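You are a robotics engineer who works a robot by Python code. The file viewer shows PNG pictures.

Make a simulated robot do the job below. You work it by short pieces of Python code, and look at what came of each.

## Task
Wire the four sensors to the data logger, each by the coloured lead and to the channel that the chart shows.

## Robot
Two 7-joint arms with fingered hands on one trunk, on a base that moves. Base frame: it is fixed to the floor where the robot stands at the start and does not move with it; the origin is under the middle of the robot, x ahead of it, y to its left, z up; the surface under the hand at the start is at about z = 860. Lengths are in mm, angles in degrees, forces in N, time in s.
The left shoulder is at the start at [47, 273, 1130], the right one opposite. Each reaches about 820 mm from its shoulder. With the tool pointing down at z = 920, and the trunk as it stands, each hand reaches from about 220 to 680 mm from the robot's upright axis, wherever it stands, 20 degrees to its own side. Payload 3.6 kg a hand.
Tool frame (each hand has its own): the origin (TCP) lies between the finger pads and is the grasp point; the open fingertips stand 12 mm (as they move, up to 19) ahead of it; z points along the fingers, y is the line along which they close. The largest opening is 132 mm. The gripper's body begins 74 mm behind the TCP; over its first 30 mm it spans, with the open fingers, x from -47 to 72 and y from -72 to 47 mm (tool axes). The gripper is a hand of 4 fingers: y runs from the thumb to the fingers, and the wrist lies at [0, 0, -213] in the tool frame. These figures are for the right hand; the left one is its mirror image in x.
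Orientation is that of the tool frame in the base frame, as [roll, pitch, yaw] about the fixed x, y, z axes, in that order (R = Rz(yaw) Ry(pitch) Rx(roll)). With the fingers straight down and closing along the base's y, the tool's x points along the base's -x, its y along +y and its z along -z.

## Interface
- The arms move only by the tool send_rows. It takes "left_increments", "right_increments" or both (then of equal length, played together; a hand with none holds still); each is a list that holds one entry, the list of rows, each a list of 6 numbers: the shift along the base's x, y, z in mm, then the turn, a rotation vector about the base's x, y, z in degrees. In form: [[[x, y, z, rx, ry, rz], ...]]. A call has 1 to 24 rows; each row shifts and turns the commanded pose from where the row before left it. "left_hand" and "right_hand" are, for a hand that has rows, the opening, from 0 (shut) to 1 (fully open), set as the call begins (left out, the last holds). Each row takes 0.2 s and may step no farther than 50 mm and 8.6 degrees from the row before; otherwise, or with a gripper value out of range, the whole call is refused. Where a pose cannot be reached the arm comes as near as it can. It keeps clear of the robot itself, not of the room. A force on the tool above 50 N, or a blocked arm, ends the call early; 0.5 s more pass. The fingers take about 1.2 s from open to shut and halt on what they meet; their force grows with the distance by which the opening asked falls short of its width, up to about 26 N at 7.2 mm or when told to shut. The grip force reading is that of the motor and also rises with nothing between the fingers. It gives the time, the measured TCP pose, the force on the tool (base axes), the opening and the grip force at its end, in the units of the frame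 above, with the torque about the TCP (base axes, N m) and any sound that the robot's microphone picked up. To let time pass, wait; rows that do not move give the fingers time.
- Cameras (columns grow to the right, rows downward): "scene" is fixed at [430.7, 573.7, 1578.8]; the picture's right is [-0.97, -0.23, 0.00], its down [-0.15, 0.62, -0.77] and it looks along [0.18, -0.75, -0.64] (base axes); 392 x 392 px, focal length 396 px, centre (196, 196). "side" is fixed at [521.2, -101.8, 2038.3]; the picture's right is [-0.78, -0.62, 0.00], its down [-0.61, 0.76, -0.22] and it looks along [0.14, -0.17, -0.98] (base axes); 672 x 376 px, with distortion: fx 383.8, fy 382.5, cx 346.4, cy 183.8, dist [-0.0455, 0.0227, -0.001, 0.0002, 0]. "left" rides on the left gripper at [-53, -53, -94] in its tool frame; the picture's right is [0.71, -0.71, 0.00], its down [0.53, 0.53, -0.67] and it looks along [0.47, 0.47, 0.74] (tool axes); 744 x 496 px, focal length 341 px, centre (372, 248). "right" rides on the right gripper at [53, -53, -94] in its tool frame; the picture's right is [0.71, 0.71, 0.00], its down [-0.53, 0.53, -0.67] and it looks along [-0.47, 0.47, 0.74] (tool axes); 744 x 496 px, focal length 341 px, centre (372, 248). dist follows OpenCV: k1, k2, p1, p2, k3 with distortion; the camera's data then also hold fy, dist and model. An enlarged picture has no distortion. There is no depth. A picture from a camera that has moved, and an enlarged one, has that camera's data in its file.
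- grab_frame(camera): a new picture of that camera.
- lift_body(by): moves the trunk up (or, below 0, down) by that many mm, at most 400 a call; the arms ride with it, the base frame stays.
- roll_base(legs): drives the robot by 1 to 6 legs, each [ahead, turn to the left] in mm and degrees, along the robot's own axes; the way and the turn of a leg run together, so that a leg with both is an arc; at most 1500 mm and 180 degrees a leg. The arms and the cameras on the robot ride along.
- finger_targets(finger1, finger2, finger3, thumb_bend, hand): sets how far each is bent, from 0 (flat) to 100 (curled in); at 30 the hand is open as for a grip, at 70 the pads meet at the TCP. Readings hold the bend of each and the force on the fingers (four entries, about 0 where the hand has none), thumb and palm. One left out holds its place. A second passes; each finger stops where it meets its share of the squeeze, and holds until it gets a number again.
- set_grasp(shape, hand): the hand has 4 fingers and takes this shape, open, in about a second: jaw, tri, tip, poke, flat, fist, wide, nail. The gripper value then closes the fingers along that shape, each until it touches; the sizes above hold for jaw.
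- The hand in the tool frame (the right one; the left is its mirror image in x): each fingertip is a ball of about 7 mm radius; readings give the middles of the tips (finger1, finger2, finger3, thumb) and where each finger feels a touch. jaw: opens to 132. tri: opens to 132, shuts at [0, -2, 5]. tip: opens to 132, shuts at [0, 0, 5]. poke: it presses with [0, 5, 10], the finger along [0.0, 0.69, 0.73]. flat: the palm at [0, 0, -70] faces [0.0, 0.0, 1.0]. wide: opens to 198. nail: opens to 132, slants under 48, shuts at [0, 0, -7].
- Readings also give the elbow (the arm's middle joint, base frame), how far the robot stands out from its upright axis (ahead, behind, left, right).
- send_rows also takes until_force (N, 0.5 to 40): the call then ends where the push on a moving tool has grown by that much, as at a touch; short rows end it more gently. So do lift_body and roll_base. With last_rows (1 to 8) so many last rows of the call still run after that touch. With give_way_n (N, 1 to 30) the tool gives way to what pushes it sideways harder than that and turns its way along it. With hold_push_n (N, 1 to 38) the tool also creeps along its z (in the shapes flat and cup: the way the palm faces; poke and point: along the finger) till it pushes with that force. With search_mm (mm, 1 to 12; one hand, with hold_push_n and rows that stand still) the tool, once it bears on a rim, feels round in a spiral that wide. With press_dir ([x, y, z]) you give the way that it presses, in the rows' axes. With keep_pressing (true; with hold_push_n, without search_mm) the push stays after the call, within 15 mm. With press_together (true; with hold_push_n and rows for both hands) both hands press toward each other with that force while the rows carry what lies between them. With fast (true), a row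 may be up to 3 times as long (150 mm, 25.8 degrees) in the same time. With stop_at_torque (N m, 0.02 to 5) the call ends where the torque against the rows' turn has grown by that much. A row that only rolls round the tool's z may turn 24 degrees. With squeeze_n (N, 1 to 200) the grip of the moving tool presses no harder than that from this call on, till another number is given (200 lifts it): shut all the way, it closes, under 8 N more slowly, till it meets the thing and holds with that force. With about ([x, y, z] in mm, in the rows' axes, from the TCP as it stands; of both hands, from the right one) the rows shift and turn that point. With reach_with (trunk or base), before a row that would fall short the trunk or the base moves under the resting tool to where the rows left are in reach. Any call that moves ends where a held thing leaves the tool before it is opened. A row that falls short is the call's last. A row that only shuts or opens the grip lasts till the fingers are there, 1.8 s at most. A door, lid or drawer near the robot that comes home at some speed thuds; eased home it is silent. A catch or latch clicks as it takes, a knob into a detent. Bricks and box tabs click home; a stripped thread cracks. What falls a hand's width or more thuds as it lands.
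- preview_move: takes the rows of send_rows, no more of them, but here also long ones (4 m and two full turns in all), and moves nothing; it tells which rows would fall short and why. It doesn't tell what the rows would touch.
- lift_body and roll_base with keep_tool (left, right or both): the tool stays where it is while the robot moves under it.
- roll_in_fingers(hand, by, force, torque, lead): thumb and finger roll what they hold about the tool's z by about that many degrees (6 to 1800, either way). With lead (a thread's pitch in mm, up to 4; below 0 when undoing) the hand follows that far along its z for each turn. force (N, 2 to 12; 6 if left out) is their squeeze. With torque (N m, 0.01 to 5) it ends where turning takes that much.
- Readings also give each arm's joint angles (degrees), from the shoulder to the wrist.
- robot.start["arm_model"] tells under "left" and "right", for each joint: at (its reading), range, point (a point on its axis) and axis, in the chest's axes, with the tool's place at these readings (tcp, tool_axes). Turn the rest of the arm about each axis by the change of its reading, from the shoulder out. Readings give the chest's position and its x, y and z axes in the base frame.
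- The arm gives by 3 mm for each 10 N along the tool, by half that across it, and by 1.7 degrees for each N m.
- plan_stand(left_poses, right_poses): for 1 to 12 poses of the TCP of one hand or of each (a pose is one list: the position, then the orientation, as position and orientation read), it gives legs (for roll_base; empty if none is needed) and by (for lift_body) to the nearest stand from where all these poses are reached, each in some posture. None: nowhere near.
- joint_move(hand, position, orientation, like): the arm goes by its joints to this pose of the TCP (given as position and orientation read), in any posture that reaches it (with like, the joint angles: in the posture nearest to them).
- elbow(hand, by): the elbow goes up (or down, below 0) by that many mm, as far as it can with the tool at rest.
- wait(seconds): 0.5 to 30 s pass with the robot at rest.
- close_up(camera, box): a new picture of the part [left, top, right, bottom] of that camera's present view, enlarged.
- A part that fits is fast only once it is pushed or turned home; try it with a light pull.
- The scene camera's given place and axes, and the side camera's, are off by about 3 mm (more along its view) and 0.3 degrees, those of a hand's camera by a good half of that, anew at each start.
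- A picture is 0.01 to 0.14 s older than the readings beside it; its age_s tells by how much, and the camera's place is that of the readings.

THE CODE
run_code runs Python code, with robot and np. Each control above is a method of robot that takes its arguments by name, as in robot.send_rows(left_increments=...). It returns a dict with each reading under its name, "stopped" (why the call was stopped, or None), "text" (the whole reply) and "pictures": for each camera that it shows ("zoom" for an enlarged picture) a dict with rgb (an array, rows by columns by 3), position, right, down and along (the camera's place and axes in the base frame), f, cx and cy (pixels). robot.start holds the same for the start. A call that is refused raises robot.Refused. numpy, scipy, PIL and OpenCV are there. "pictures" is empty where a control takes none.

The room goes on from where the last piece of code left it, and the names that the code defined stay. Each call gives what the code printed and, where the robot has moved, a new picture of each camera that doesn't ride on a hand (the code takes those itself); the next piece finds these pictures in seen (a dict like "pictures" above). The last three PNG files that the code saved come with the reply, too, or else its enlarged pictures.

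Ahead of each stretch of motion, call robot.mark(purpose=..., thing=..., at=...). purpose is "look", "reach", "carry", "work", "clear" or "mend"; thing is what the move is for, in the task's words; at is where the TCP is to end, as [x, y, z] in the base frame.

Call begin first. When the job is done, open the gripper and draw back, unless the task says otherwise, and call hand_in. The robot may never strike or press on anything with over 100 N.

Request:
begin()

```text
The code runs in /workdir/runs/start0.
time_s: 0.0
left_position: [417.3, -37.7, 1238.4]
left_orientation: [179.9, 0.0, -180.0]
left_contact_force: [0.3, 1.5, 0.1]
left_torque: [-0.01, -0.01, 0.01]
left_opening: 132.1
left_grasp_force: 0.2
left_shape: jaw
left_bend: [30.0, 30.0, 30.0, 30.0]
left_finger forces: [0.0, 0.1, 0.1, 0.0, 0.0, 0.1]
left_fingertips: [[-72.5, 0.1, 4.7], [0.4, 72.7, 4.9], [72.3, -0.4, 4.8], [-0.4, -73.2, 4.8]]
left_joint angles: [132.6, 16.6, -70.0, 42.3, -61.5, 115.2, -26.7]
left_elbow: [280.6, 178.5, 1319.8]
right_position: [422.5, -403.5, 1149.4]
right_orientation: [-180.0, 0.0, 179.8]
right_contact_force: [0.2, -0.1, -0.2]
right_torque: [0.0, -0.01, -0.01]
right_opening: 131.8
right_grasp_force: 0.1
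right_shape: jaw
right_bend: [30.0, 30.0, 30.0, 30.0]
right_finger forces: [0.0, 0.0, 0.0, 0.1, 0.0, 0.0]
right_fingertips: [[72.3, 0.3, 5.5], [0.1, 71.5, 4.8], [-71.7, -0.6, 4.7], [-0.5, -72.9, 5.7]]
right_joint angles: [100.1, 84.5, -62.5, 91.4, -68.7, 115.2, 125.5]
right_elbow: [195.1, -530.1, 1233.4]
trunk travel left (down, up): [-375.0, 301.0]
robot x, y, heading: [-2.3, -0.2, 0.1]
stands out: [502.0, 251.0, 346.0, 597.0]
chest position: [11.7, 0.3, 1097.5]
chest axes: [[0.9987, 0.0, -0.0502], [0.0, 1.0, 0.0001], [0.0502, -0.0001, 0.9987]]
at 0 s; pictures: scene, side
```

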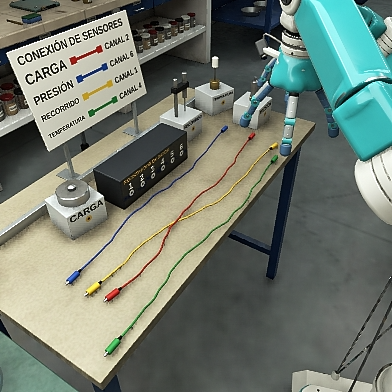

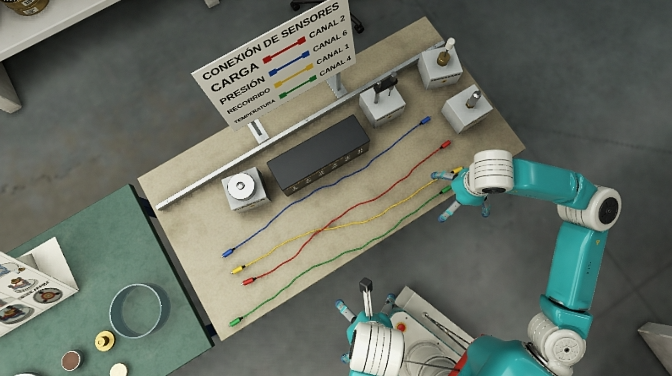

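```python
from PIL import Image
import cv2, json
def save(p,name,scale=1):
    im=Image.fromarray(np.asarray(p['rgb']).astype(np.uint8))
    if scale!=1: im=im.resize((int(im.width*scale),int(im.height*scale)),Image.LANCZOS)
    im.save(name)
print(robot.start.keys())
for k,p in robot.start['pictures'].items():
    print(k,{a:(b if a!='rgb' else b.shape) for a,b in p.items()})
r=robot.close_up(camera='scene',box=[0,0,160,160]); save(r['pictures']['zoom'],'a.png')
print(r['text'])
print({a:(b if a!='rgb' else b.shape) for a,b in r['pictures']['zoom'].items()})
r=robot.close_up(camera='scene',box=[90,110,200,220]); save(r['pictures']['zoom'],'b.png')
r=robot.close_up(camera='scene',box=[150,50,290,190]); save(r['pictures']['zoom'],'c.png')
print(robot.start['arm_model'])
```

```text
dict_keys(['stopped', 'text', 'time_s', 'left_position', 'left_orientation', 'left_contact_force', 'left_torque', 'left_opening', 'left_grasp_force', 'left_shape', 'left_bend', 'left_finger forces', 'left_fingertips', 'left_joint angles', 'left_elbow', 'right_position', 'right_orientation', 'right_contact_force', 'right_torque', 'right_opening', 'right_grasp_force', 'right_shape', 'right_bend', 'right_finger forces', 'right_fingertips', 'right_joint angles', 'right_elbow', 'trunk travel left (down, up)', 'robot x, y, heading', 'stands out', 'chest position', 'chest axes', 'pictures', 'arm_model'])
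scene {'position': array([ 430.7,  573.7, 1578.8]), 'right': array([-0.9727, -0.2322,  0.    ]), 'down': array([-0.1492,  0.6249, -0.7664]), 'along': array([ 0.1779, -0.7454, -0.6424]), 'f': 396.5, 'cx': 196.0, 'cy': 196.0, 'age_s': 0.069, 'rgb': (392, 392, 3)}
right {'position': array([ 369.6, -457.3, 1242.9]), 'right': array([-0.7068,  0.7074,  0.0017]), 'down': array([0.527 , 0.5249, 0.6685]), 'along': array([ 0.472 ,  0.4733, -0.7438]), 'f': 341.2, 'cx': 372.0, 'cy': 248.0, 'age_s': 0.02, 'rgb': (496, 744, 3)}
left {'position': array([ 470.6,  -91.1, 1330.5]), 'right': array([-0.7074, -0.7068,  0.0009]), 'down': array([-0.5252,  0.5265,  0.6686]), 'along': array([-0.473 ,  0.4725, -0.7436]), 'f': 341.2, 'cx': 372.0, 'cy': 248.0, 'age_s': 0.037, 'rgb': (496, 744, 3)}
side {'position': array([ 521.2, -101.8, 2038.3]), 'right': array([-0.7817, -0.6236,  0.    ]), 'down': array([-0.6083,  0.7626, -0.2202]), 'along': array([ 0.1373, -0.1721, -0.9755]), 'f': 383.8, 'cx': 346.4, 'cy': 183.8, 'fy': 382.5, 'dist': array([-0.0455,  0.0227, -0.001 ,  0.0002,  0.    ]), 'model': 'radial', 'age_s': 0.075, 'rgb': (376, 672, 3)}
2.45 times; it has an f, cx and cy of its own
{'position': array([ 430.7,  573.7, 1578.8]), 'right': array([-0.9727, -0.2322,  0.    ]), 'down': array([-0.1492,  0.6249, -0.7664]), 'along': array([ 0.1779, -0.7454, -0.6424]), 'f': 971.5, 'cx': 480.2, 'cy': 480.2, 'age_s': 0.069, 'rgb': (392, 392, 3)}
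{'left': {'at': [132.55, 16.56, -70.04, 42.28, -61.51, 115.22, -26.67], 'range': [[-66.0, 170.0], [-23.0, 147.0], [-147.0, 147.0], [2.0, 144.0], [-164.0, 164.0], [-115.0, 115.0], [-172.0, 172.0]], 'point': [[19.0, 214.6, 1.5], [33.8, 272.7, 33.7], [102.7, 253.0, 93.9], [256.5, 178.8, 233.1], [311.5, 121.2, 287.8], [386.7, -37.1, 375.2], [389.5, -37.1, 320.3]], 'axis': [[0.0003, -0.9554, -0.2955], [-0.6769, -0.2177, 0.7032], [-0.7361, 0.2102, -0.6434], [0.6335, -0.1208, -0.7642], [-0.3843, 0.8082, -0.4463], [0.8924, 0.449, 0.0447], [-0.0502, 0.0003, 0.9987]], 'slides': [False, False, False, False, False, False, False], 'tcp': [397.4, -37.2, 162.6], 'tool_axes': [[-0.9987, -0.0001, -0.0502], [-0.0001, 1.0, -0.0003], [0.0502, -0.0003, -0.9987]]}, 'right': {'at': [100.15, 84.46, -62.52, 91.37, -68.69, 115.23, 125.45], 'range': [[-66.0, 170.0], [-23.0, 147.0], [-147.0, 147.0], [2.0, 144.0], [-164.0, 164.0], [-115.0, 115.0], [-172.0, 172.0]], 'point': [[19.0, -214.5, 1.5], [38.7, -275.6, 24.1], [74.3, -356.1, 55.7], [178.4, -529.5, 143.3], [255.8, -505.9, 196.1], [395.8, -403.1, 286.7], [398.5, -403.1, 231.8]], 'axis': [[-0.0003, -0.9553, 0.2956], [0.177, -0.291, -0.9402], [0.38, -0.861, 0.338], [-0.5759, 0.0657, 0.8149], [0.7145, 0.5247, 0.4627], [-0.5793, 0.8146, -0.0291], [0.0502, 0.0, -0.9987]], 'slides': [False, False, False, False, False, False, False], 'tcp': [406.5, -403.1, 74.1], 'tool_axes': [[-0.9987, -0.0001, -0.0502], [-0.0001, 1.0, 0.0], [0.0502, 0.0, -0.9987]]}}
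at 0 s; pictures: a.png, b.png, c.png
```

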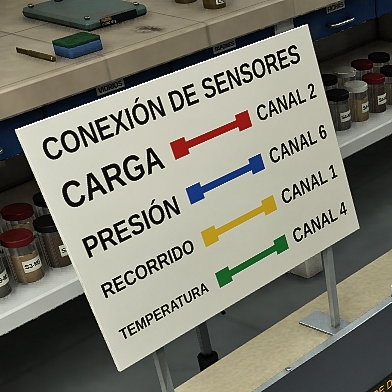

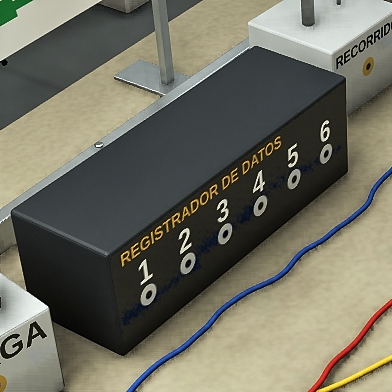

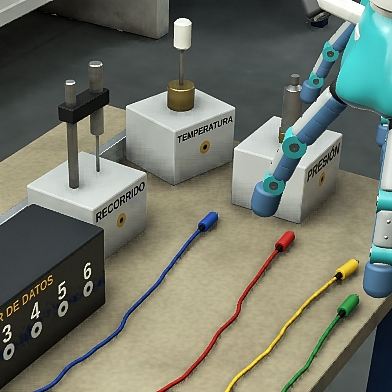

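```python
save(robot.start['pictures']['left'],'a.png',1.5)
save(robot.start['pictures']['right'],'b.png',1.5)
r=robot.close_up(camera='side',box=[130,0,550,350]); save(r['pictures']['zoom'],'c.png',2)
print(r['text'])
```

```text
1.06 times; it has an f, cx and cy of its own
at 0 s; pictures: a.png, b.png, c.png
```

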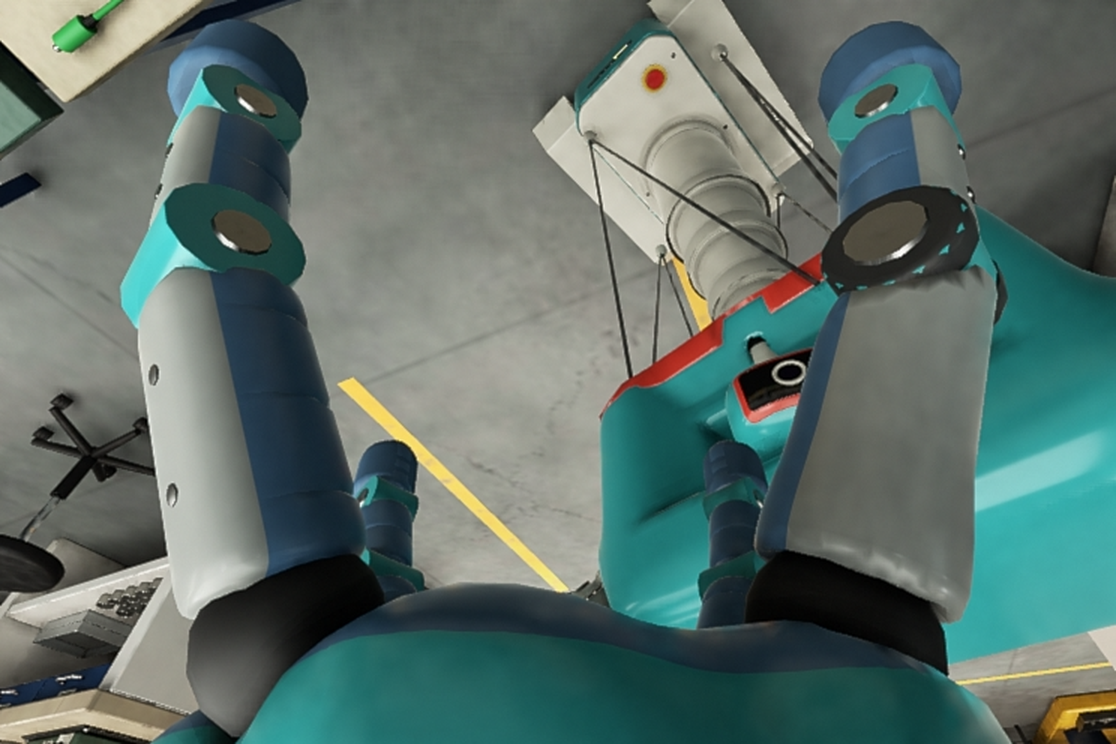

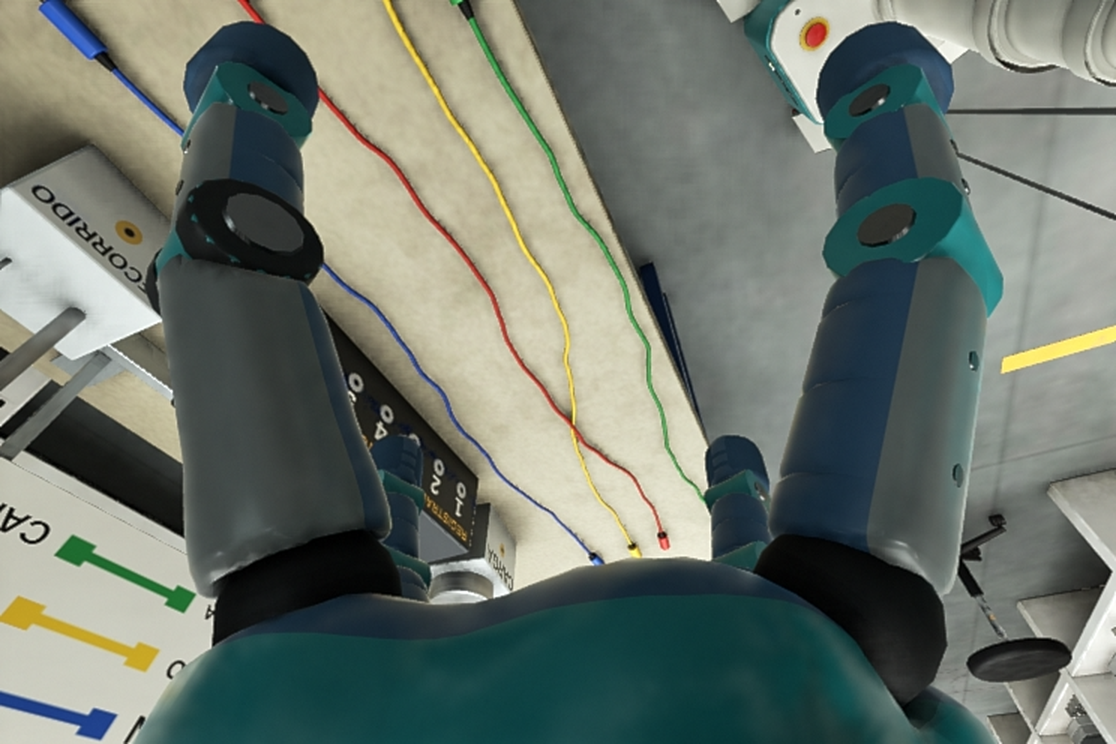

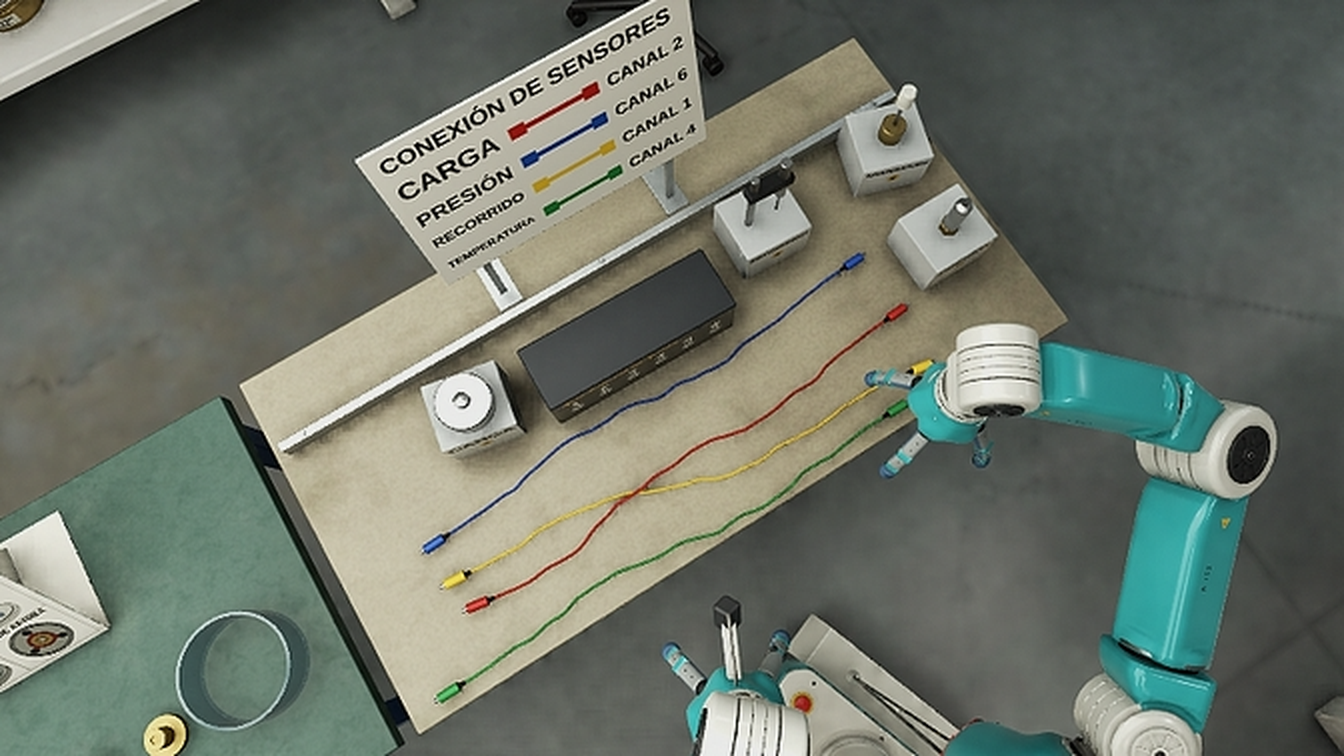

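```python
def zoom(cam,box,name=None,scale=2):
    r=robot.close_up(camera=cam,box=list(box)); p=r['pictures']['zoom']
    if name: save(p,name,scale)
    return p
Z={}
Z['sc_L']=zoom('scene',[58,258,130,330],'a.png',2)
Z['sc_LG']=zoom('scene',[85,315,145,375],'b.png',2)
Z['sd_L']=zoom('side',[200,240,300,340],'c.png',2)
for k,p in Z.items(): print(k,p['rgb'].shape,p['f'],p['cx'],p['cy'],p['right'],p['along'])
```

```text
sc_L (392, 392, 3) 2158.9 751.3 -337.6 [-0.9727 -0.2322  0.    ] [ 0.1779 -0.7454 -0.6424]
sc_LG (392, 392, 3) 2590.6 725.2 -777.5 [-0.9727 -0.2322  0.    ] [ 0.1779 -0.7454 -0.6424]
sd_L (378, 672, 3) 1413.9 695.0 -208.2 [-0.7817 -0.6236  0.    ] [ 0.1373 -0.1721 -0.9755]
at 0 s; pictures: a.png, b.png, c.png
```

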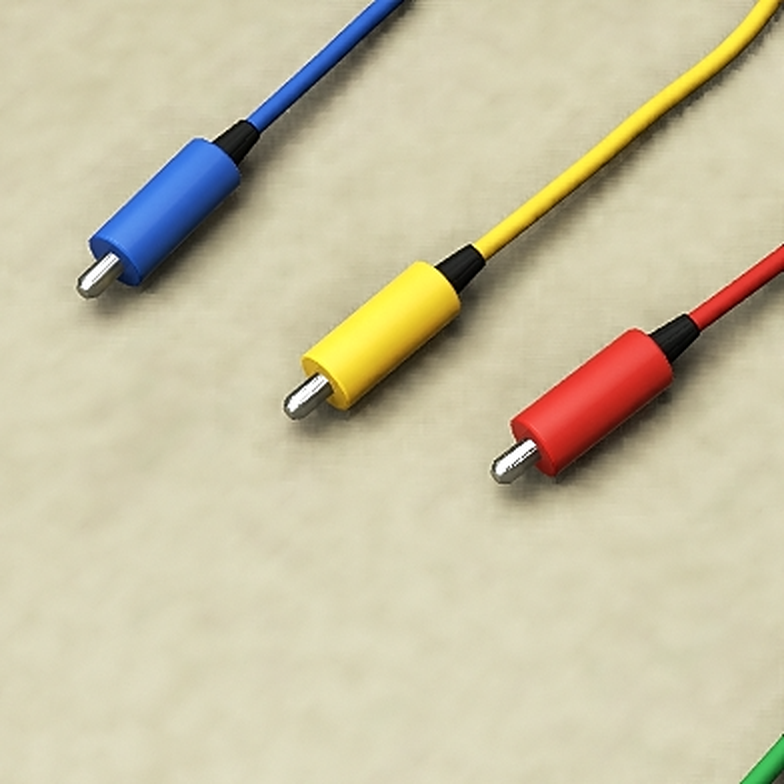

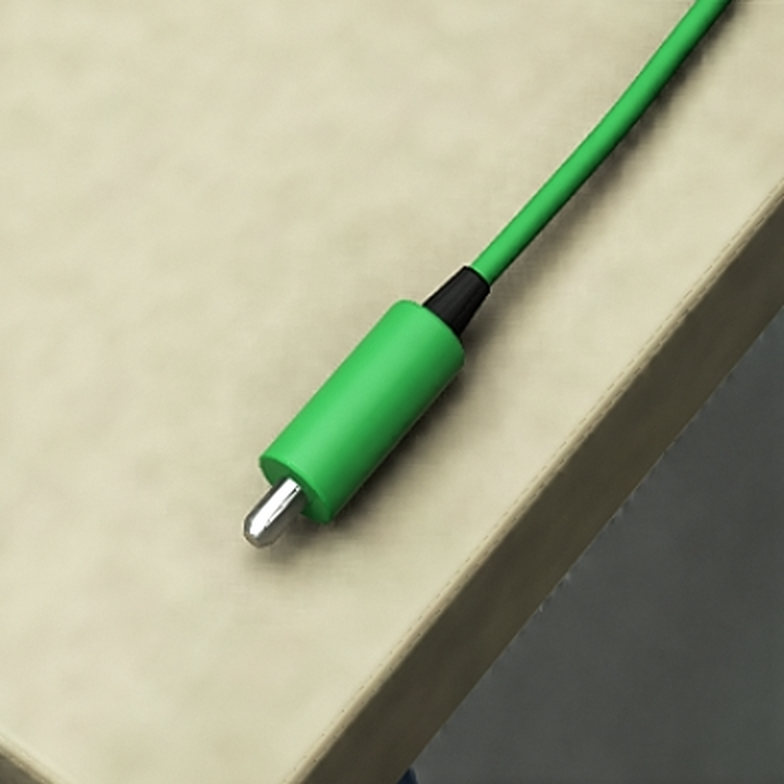

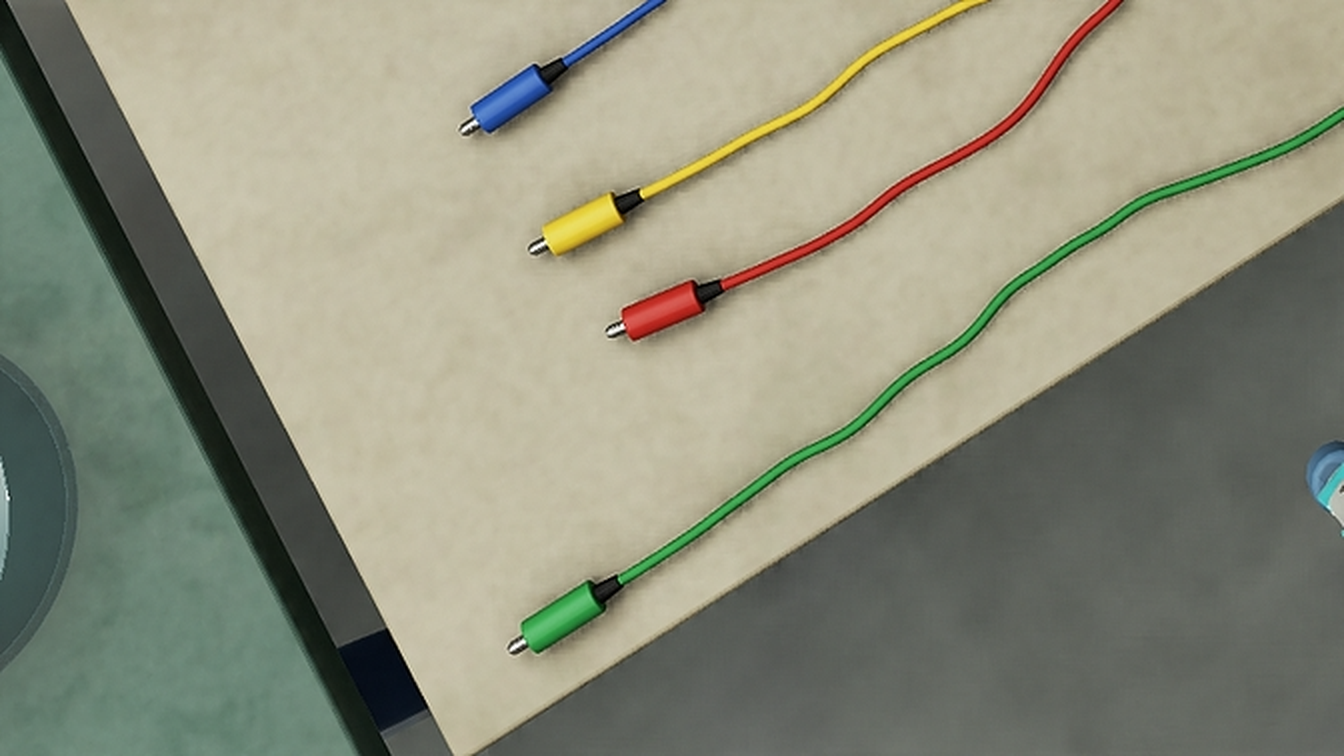

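```python
def ray(p,u,v,s=1):
    # u,v in saved picture (scale s), continuous coords
    u=u/s; v=v/s
    fy=p.get('fy',p['f'])
    x=(u-p['cx'])/p['f']; y=(v-p['cy'])/fy
    if 'dist' in p and p['dist'] is not None:
        K=np.array([[p['f'],0,p['cx']],[0,fy,p['cy']],[0,0,1.]])
        x,y=cv2.undistortPoints(np.array([[[u,v]]],float),K,np.array(p['dist'],float))[0,0]
    d=np.array(p['along'])+x*np.array(p['right'])+y*np.array(p['down'])
    return np.array(p['position'],float),d/np.linalg.norm(d)
def onz(p,u,v,z,s=1):
    o,d=ray(p,u,v,s); return o+d*(z-o[2])/d[2]
def tri(*rays):
    A=np.zeros((3,3));b=np.zeros(3)
    for o,d in rays:
        M=np.eye(3)-np.outer(d,d);A+=M;b+=M@o
    X=np.linalg.solve(A,b)
    return X,[float(np.linalg.norm(np.cross(X-o,d))) for o,d in rays]
def proj(p,X,s=1):
    v=np.array(X,float)-np.array(p['position']); z=v@p['along']
    x=v@p['right']/z; y=v@p['down']/z
    if 'dist' in p and p['dist'] is not None:
        k1,k2,p1,p2,k3=p['dist']; r2=x*x+y*y; k=1+k1*r2+k2*r2**2+k3*r2**3
        x,y=x*k+2*p1*x*y+p2*(r2+2*x*x), y*k+p1*(r2+2*y*y)+2*p2*x*y
    return np.array([p['f']*x+p['cx'],p.get('fy',p['f'])*y+p['cy']])*s
np.set_printoptions(precision=2,suppress=True,linewidth=160)
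print('tips')
for n,a,b in [('blue',(84,290),(463,130)),('yellow',(290,412),(531,250)),('red',(497,477),(609,333))]:
    print(n,tri(ray(Z['sc_L'],*a,2),ray(Z['sd_L'],*b,2)))
print('green',tri(ray(Z['sc_LG'],254,539,2),ray(Z['sd_L'],510,650,2)))
print('cordstart')
for n,a,b in [('blue',(252,127),(565,64)),('yellow',(478,252),(641,195)),('red',(692,322),(722,287))]:
    print(n,tri(ray(Z['sc_L'],*a,2),ray(Z['sd_L'],*b,2)))
print('green',tri(ray(Z['sc_LG'],481,277,2),ray(Z['sd_L'],620,582,2)))
Z['sc_R']=zoom('scene',[214,105,290,181],'a.png',2)
Z['sd_R']=zoom('side',[390,108,490,200],'b.png',2)
Z['sc_log']=zoom('scene',[120,135,196,211],'c.png',2)
```

```text
tips
blue (array([840.61, 106.13, 860.15]), [0.011107356508010377, 0.011107356507960948])
yellow (array([786.41, 124.08, 860.39]), [0.09939675506249727, 0.09939675506239257])
red (array([740.01, 128.64, 860.27]), [0.04486744200400119, 0.044867442004321606])
green (array([689.09, 242.48, 860.68]), [0.2871661084786594, 0.2871661084788417])
cordstart
blue (array([825.49,  60.09, 861.63]), [0.08897863931365398, 0.08897863931343397])
yellow (array([765.62,  79.72, 861.93]), [0.2925510510254339, 0.2925510510254541])
red (array([715.84,  86.37, 862.49]), [0.1107747327741236, 0.11077473277430702])
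green (array([672.08, 196.25, 861.95]), [0.33260286846873177, 0.3326028684689046])
at 0 s; pictures: a.png, b.png, c.png
```

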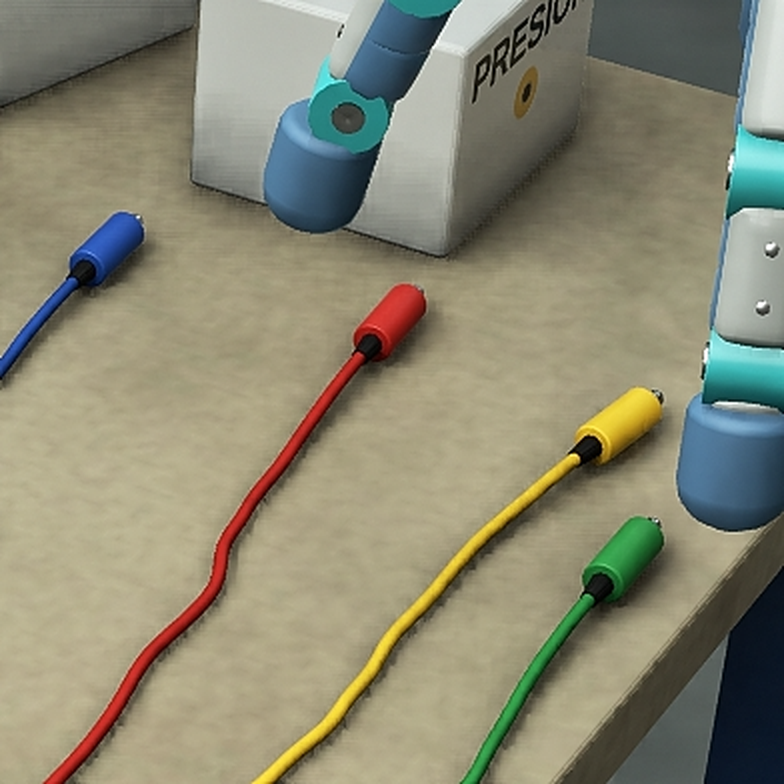

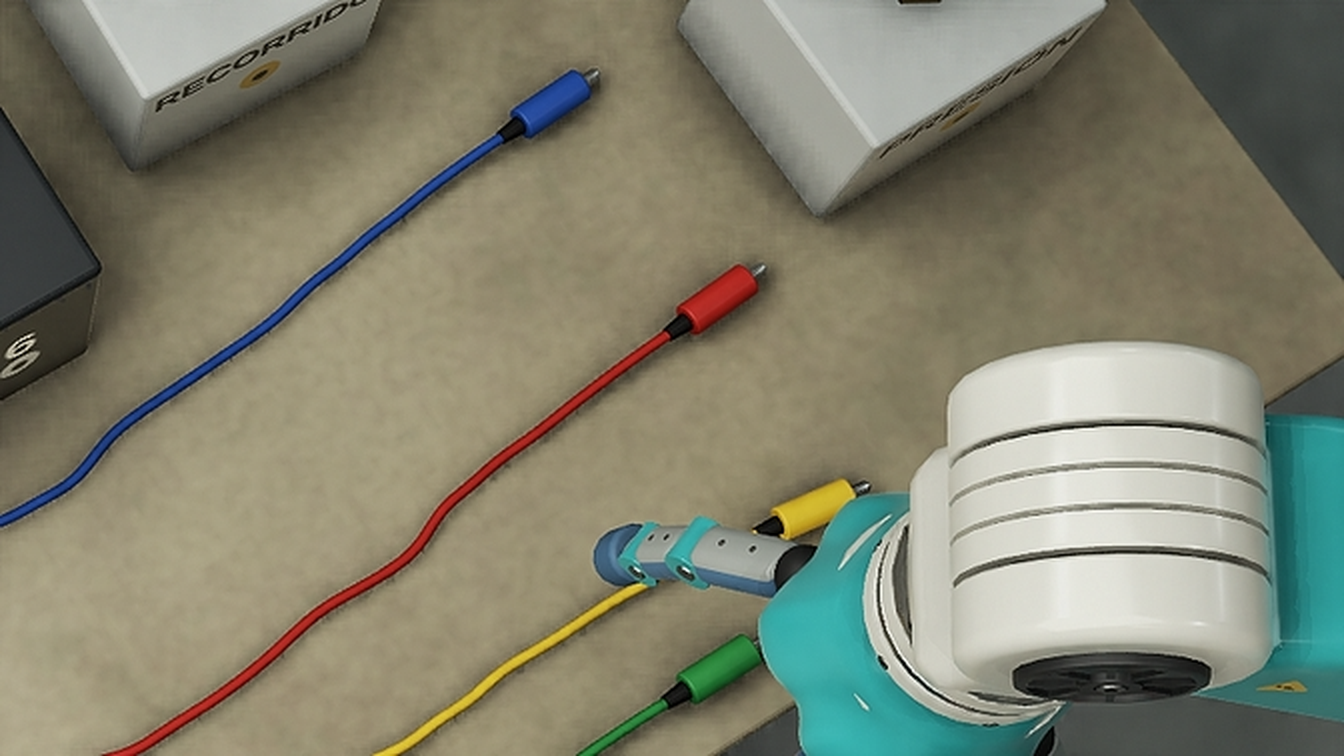

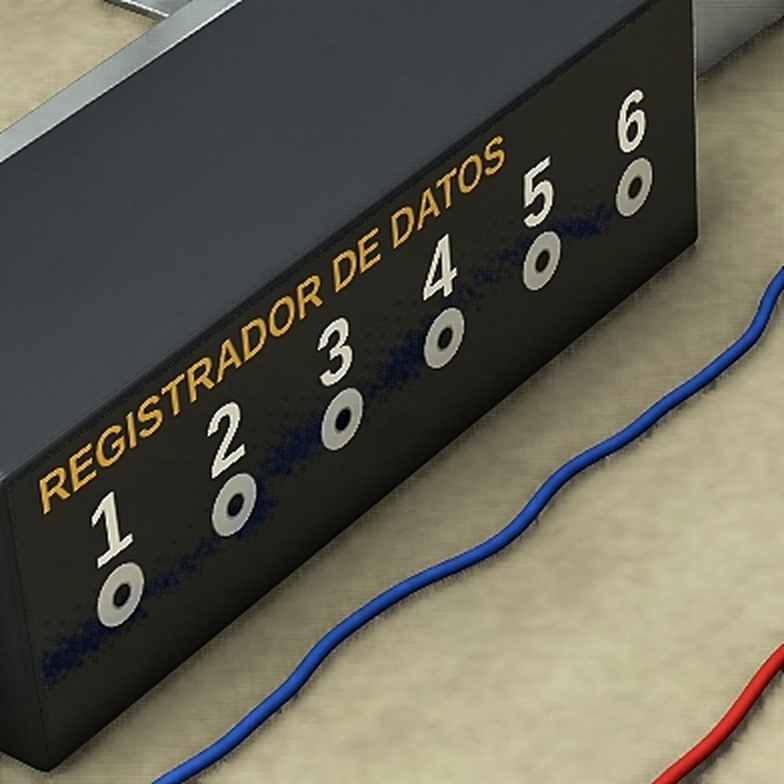

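```python
Z['sd_log']=zoom('side',[268,132,380,196],'a.png',2)
Z['sd_car']=zoom('side',[200,160,300,216],'b.png',2)
Z['sc_car']=zoom('scene',[44,172,110,238],'c.png',2)
```

```text
at 0 s; pictures: a.png, b.png, c.png
```

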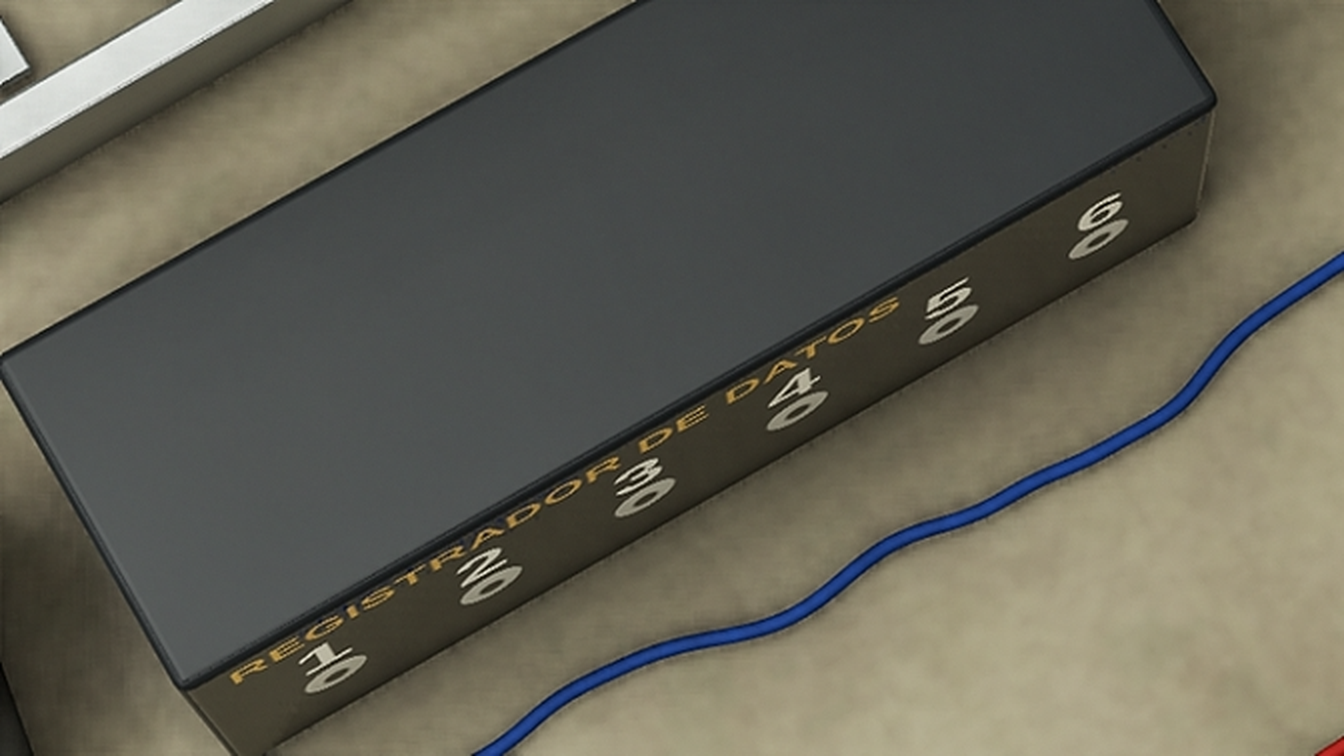

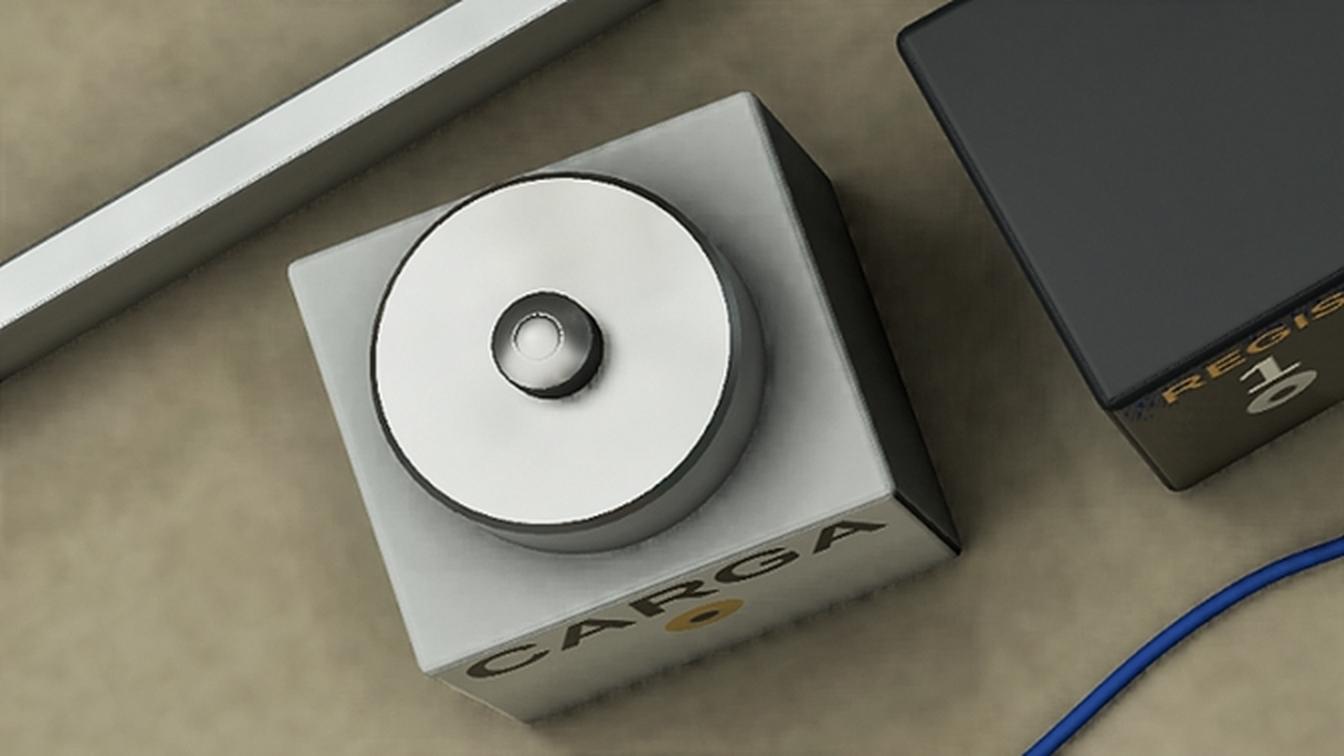

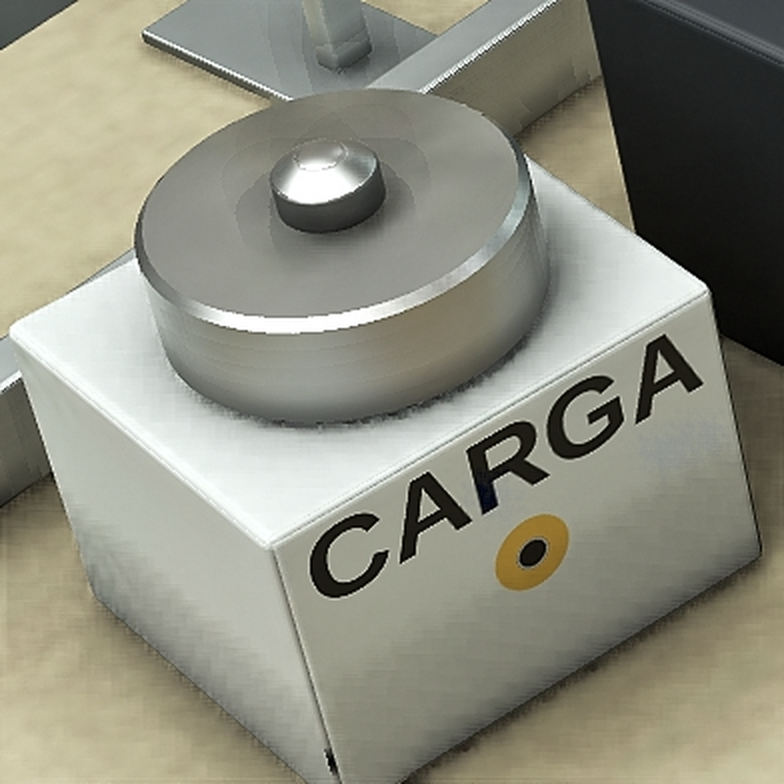

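```python
Z['sd_3']=zoom('side',[354,44,514,134],'a.png',2)
Z['sc_rec']=zoom('scene',[154,76,238,160],'b.png',2)
Z['sc_pre']=zoom('scene',[204,66,282,144],'c.png',2)
```

```text
at 0 s; pictures: a.png, b.png, c.png
```

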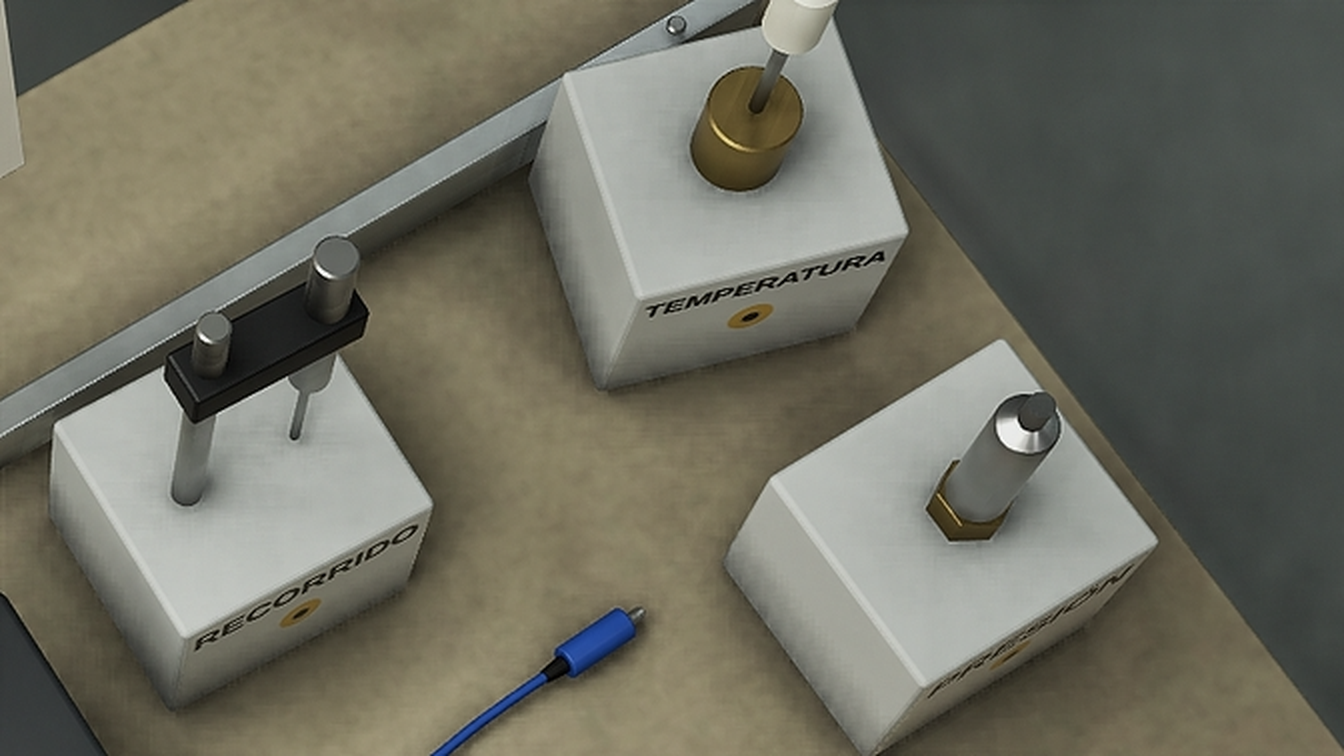

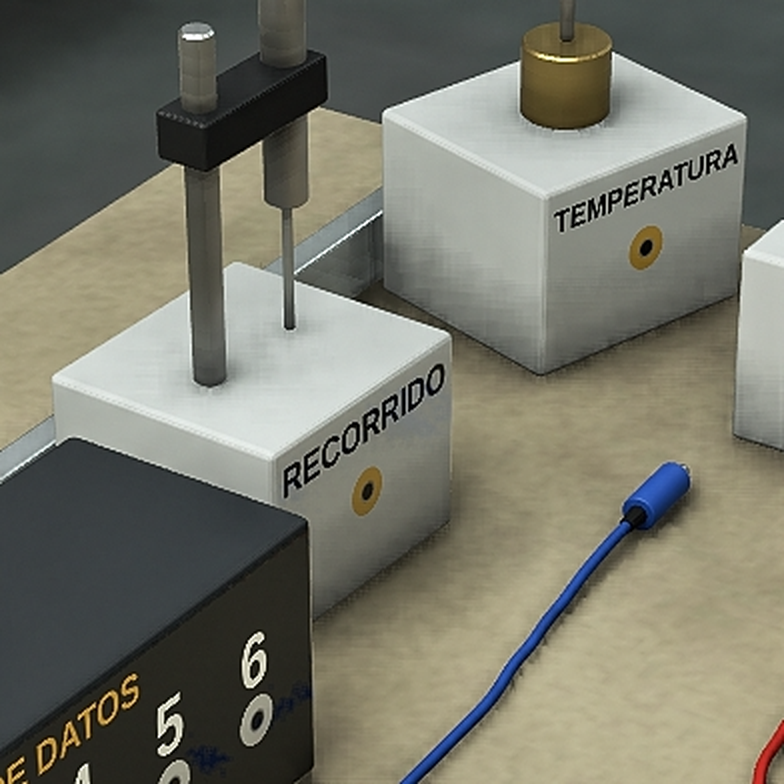

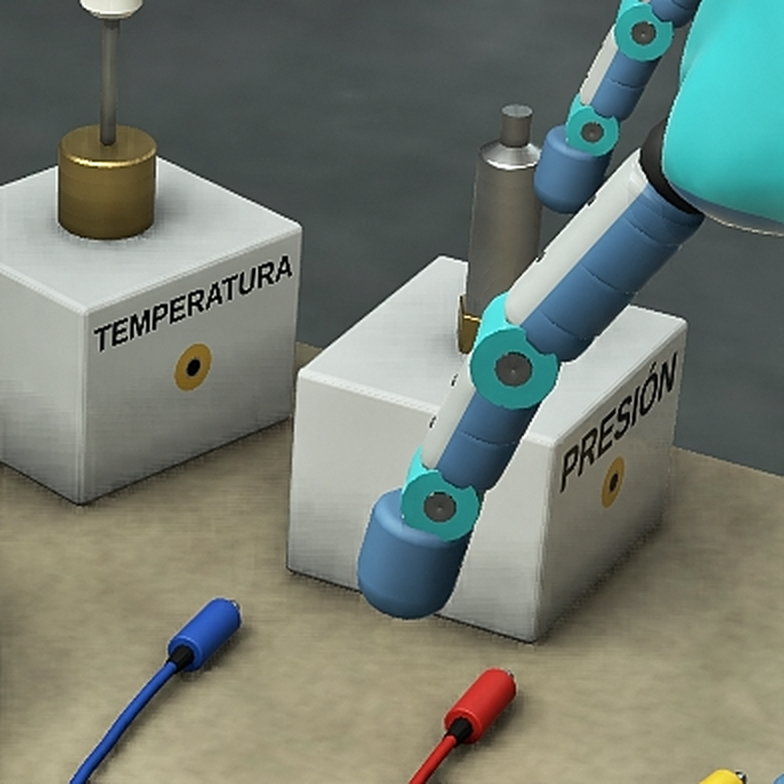

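```python
def T(a,pa,b,pb):
    X,e=tri(ray(Z[a],*pa,2),ray(Z[b],*pb,2)); return X,round(e[0],2)
S={}
for i,(a,b) in enumerate(zip([(121,595),(234,505),(342,419),(444,339),(541,262),(634,187)],[(335,674),(491,585),(645,498),(797,411),(948,325),(1098,239)])):
    X,e=T('sc_log',a,'sd_log',b); S[i+1]=X; print(i+1,X,e)
for n,args in dict(car=('sc_car',(532,553),'sd_car',(704,615)),rec=('sc_rec',(367,491),'sd_3',(300,613)),tem=('sc_rec',(646,247),'sd_3',(750,316)),tem2=('sc_pre',(193,368),'sd_3',(750,316)),pre=('sc_pre',(613,482),'sd_3',(1011,657))).items():
    X,e=T(*args); S[n]=X; print(n,X,e)
C={}
for n,args in dict(
 carTL=('sc_car',(272,546),'sd_car',(425,675)),carTR=('sc_car',(710,290),'sd_car',(893,494)),carBL=('sc_car',(9,329),'sd_car',(287,268)),carRbot=('sc_car',(762,553),'sd_car',(961,552)),
 recTL=('sc_rec',(274,457),'sd_3',(183,638)),recTR=('sc_rec',(451,334),'sd_3',(433,503)),recBL=('sc_rec',(52,379),'sd_3',(54,425)),recPost=('sc_rec',(197,31),'sd_3',(213,328)),
 temTL=('sc_rec',(545,196),'sd_3',(639,298)),temTR=('sc_rec',(747,117),'sd_3',(908,233)),temBL=('sc_rec',(383,111),'sd_3',(565,73)),tembot=('sc_rec',(541,375),'sd_3',(602,391)),
 preTL=('sc_pre',(551,444),'sd_3',(921,687)),preTR=('sc_pre',(687,320),'sd_3',(1158,541)),preBL=('sc_pre',(299,373),'sd_3',(771,477)),pretop=('sc_pre',(516,111),'sd_3',(1039,408)),
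 logbotR=('sc_log',(698,241),'sd_log',(1197,219)),logbotL=('sc_log',(48,772),'sd_car',(1176,491)),logTL=('sc_log',(3,478),'sd_log',(184,688)),logTR=('sc_rec',(308,517),'sd_log',(1217,100))).items():
    X,e=T(*args); C[n]=X; print(n,X,e)
for a,b in [('carTL','carTR'),('recTL','recTR'),('temTL','temTR'),('preTL','preTR'),('logTL','logTR'),('logbotL','logbotR')]:
    d=C[b]-C[a]; print(a,np.linalg.norm(d),'insert heading',np.degrees(np.arctan2(d[1],d[0]))+90)
d=S[6]-S[1];print(np.degrees(np.arctan2(d[1],d[0]))+90,np.linalg.norm(d)/5)
for n,a,b in [('blue',(83,270),(509,131)),('red',(369,347),(677,327)),('yellow',(588,448),(765,528)),('green',(597,589),(676,696))]:
    print(n,T('sc_R',a,'sd_R',b))
```

```text
1 [ 793.35 -193.41  894.52] 0.25
2 [ 777.09 -236.82  894.33] 0.11
3 [ 760.51 -279.83  894.75] 0.07
4 [ 744.29 -323.02  894.38] 0.1
5 [ 727.95 -366.13  894.42] 0.06
6 [ 711.5  -409.32  895.04] 0.11
car [862.45 -72.33 893.89] 0.01
rec [ 710.91 -560.86  895.22] 0.15
tem [ 647.52 -771.43  895.49] 0.21
tem2 [ 647.62 -771.95  894.61] 0.2
pre [ 486.3  -716.32  896.74] 0.14
carTL [889.56 -25.44 932.77] 0.1
carTR [ 836.11 -119.43  933.35] 0.02
carBL [975.38 -73.91 932.62] 0.01
carRbot [ 836.5  -120.21  855.78] 0.11
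recTL [ 731.85 -509.98  934.78] 0.69
recTR [ 691.9  -611.74  934.01] 0.29
recBL [ 823.47 -548.28  932.77] 0.17
recPost [ 767.22 -555.82 1065.32] 0.19
temTL [ 680.87 -728.5   934.05] 0.11
temTR [ 616.05 -814.66  934.71] 0.09
temBL [ 759.55 -788.44  933.66] 0.01
tembot [ 680.15 -729.66  856.3 ] 0.36
preTL [ 506.59 -664.93  935.42] 0.15
preTR [ 470.14 -767.89  935.96] 0.32
preBL [ 598.59 -699.83  933.74] 0.3
pretop [ 534.65 -731.21 1022.51] 0.04
logbotR [ 700.4  -441.27  855.9 ] 0.03
logbotL [ 806.44 -162.78  855.97] 0.13
logTL [ 806.09 -162.75  954.31] 0.01
logTR [ 700.83 -440.72  955.25] 0.1
carTL 108.12063646408868 insert heading -29.628351092772846
recTL 109.32526694302625 insert heading -21.43465157061783
temTL 107.81884906552814 insert heading -36.95587929492332
preTL 109.22461607483056 insert heading -19.494944931572547
logTL 297.2321181992743 insert heading -20.74123796832191
logbotL 297.99271558465045 insert heading -20.844380136564993
-20.761949058586126 46.179480396931694
blue (array([ 622.63, -616.04,  865.72]), 1.05)
red (array([ 522.5 , -591.38,  864.69]), 0.98)
yellow (array([ 447.65, -545.62,  865.73]), 1.63)
green (array([ 436.95, -470.05,  864.71]), 0.61)
at 0 s; pictures: none, as the robot has not moved
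```

```python
from scipy.spatial.transform import Rotation as Rot
def RM(rpy): return Rot.from_euler('xyz',rpy,degrees=True).as_matrix()
st=robot.start
def tipsW(r,h):
    return np.array(r[h+'_position'])+np.array(r[h+'_fingertips'])@RM(r[h+'_orientation']).T
def mark_img(p,pts,name,s=2,rad=None):
    im=cv2.resize(np.asarray(p['rgb']).astype(np.uint8),None,fx=s,fy=s,interpolation=cv2.INTER_CUBIC)
    for X in pts:
        u=proj(p,X,s); z=(np.array(X)-p['position'])@p['along']
        if z<=0: continue
        c=(int(round(u[0])),int(round(u[1])))
        cv2.circle(im,c,2,(255,0,255),-1)
        if rad: cv2.circle(im,c,int(rad*p['f']/z*s),(255,0,255),1)
    Image.fromarray(im).save(name)
p=zoom('scene',[225,20,365,160]); mark_img(p,tipsW(st,'right'),'a.png',2.5,7)
p=zoom('scene',[232,95,297,160]); mark_img(p,tipsW(st,'right'),'b.png',2.5,7)
p=robot.grab_frame(camera='right')['pictures']['right']; mark_img(p,tipsW(st,'right'),'c.png',1.5,7)
```

```text
at 0 s; pictures: a.png, b.png, c.png
```

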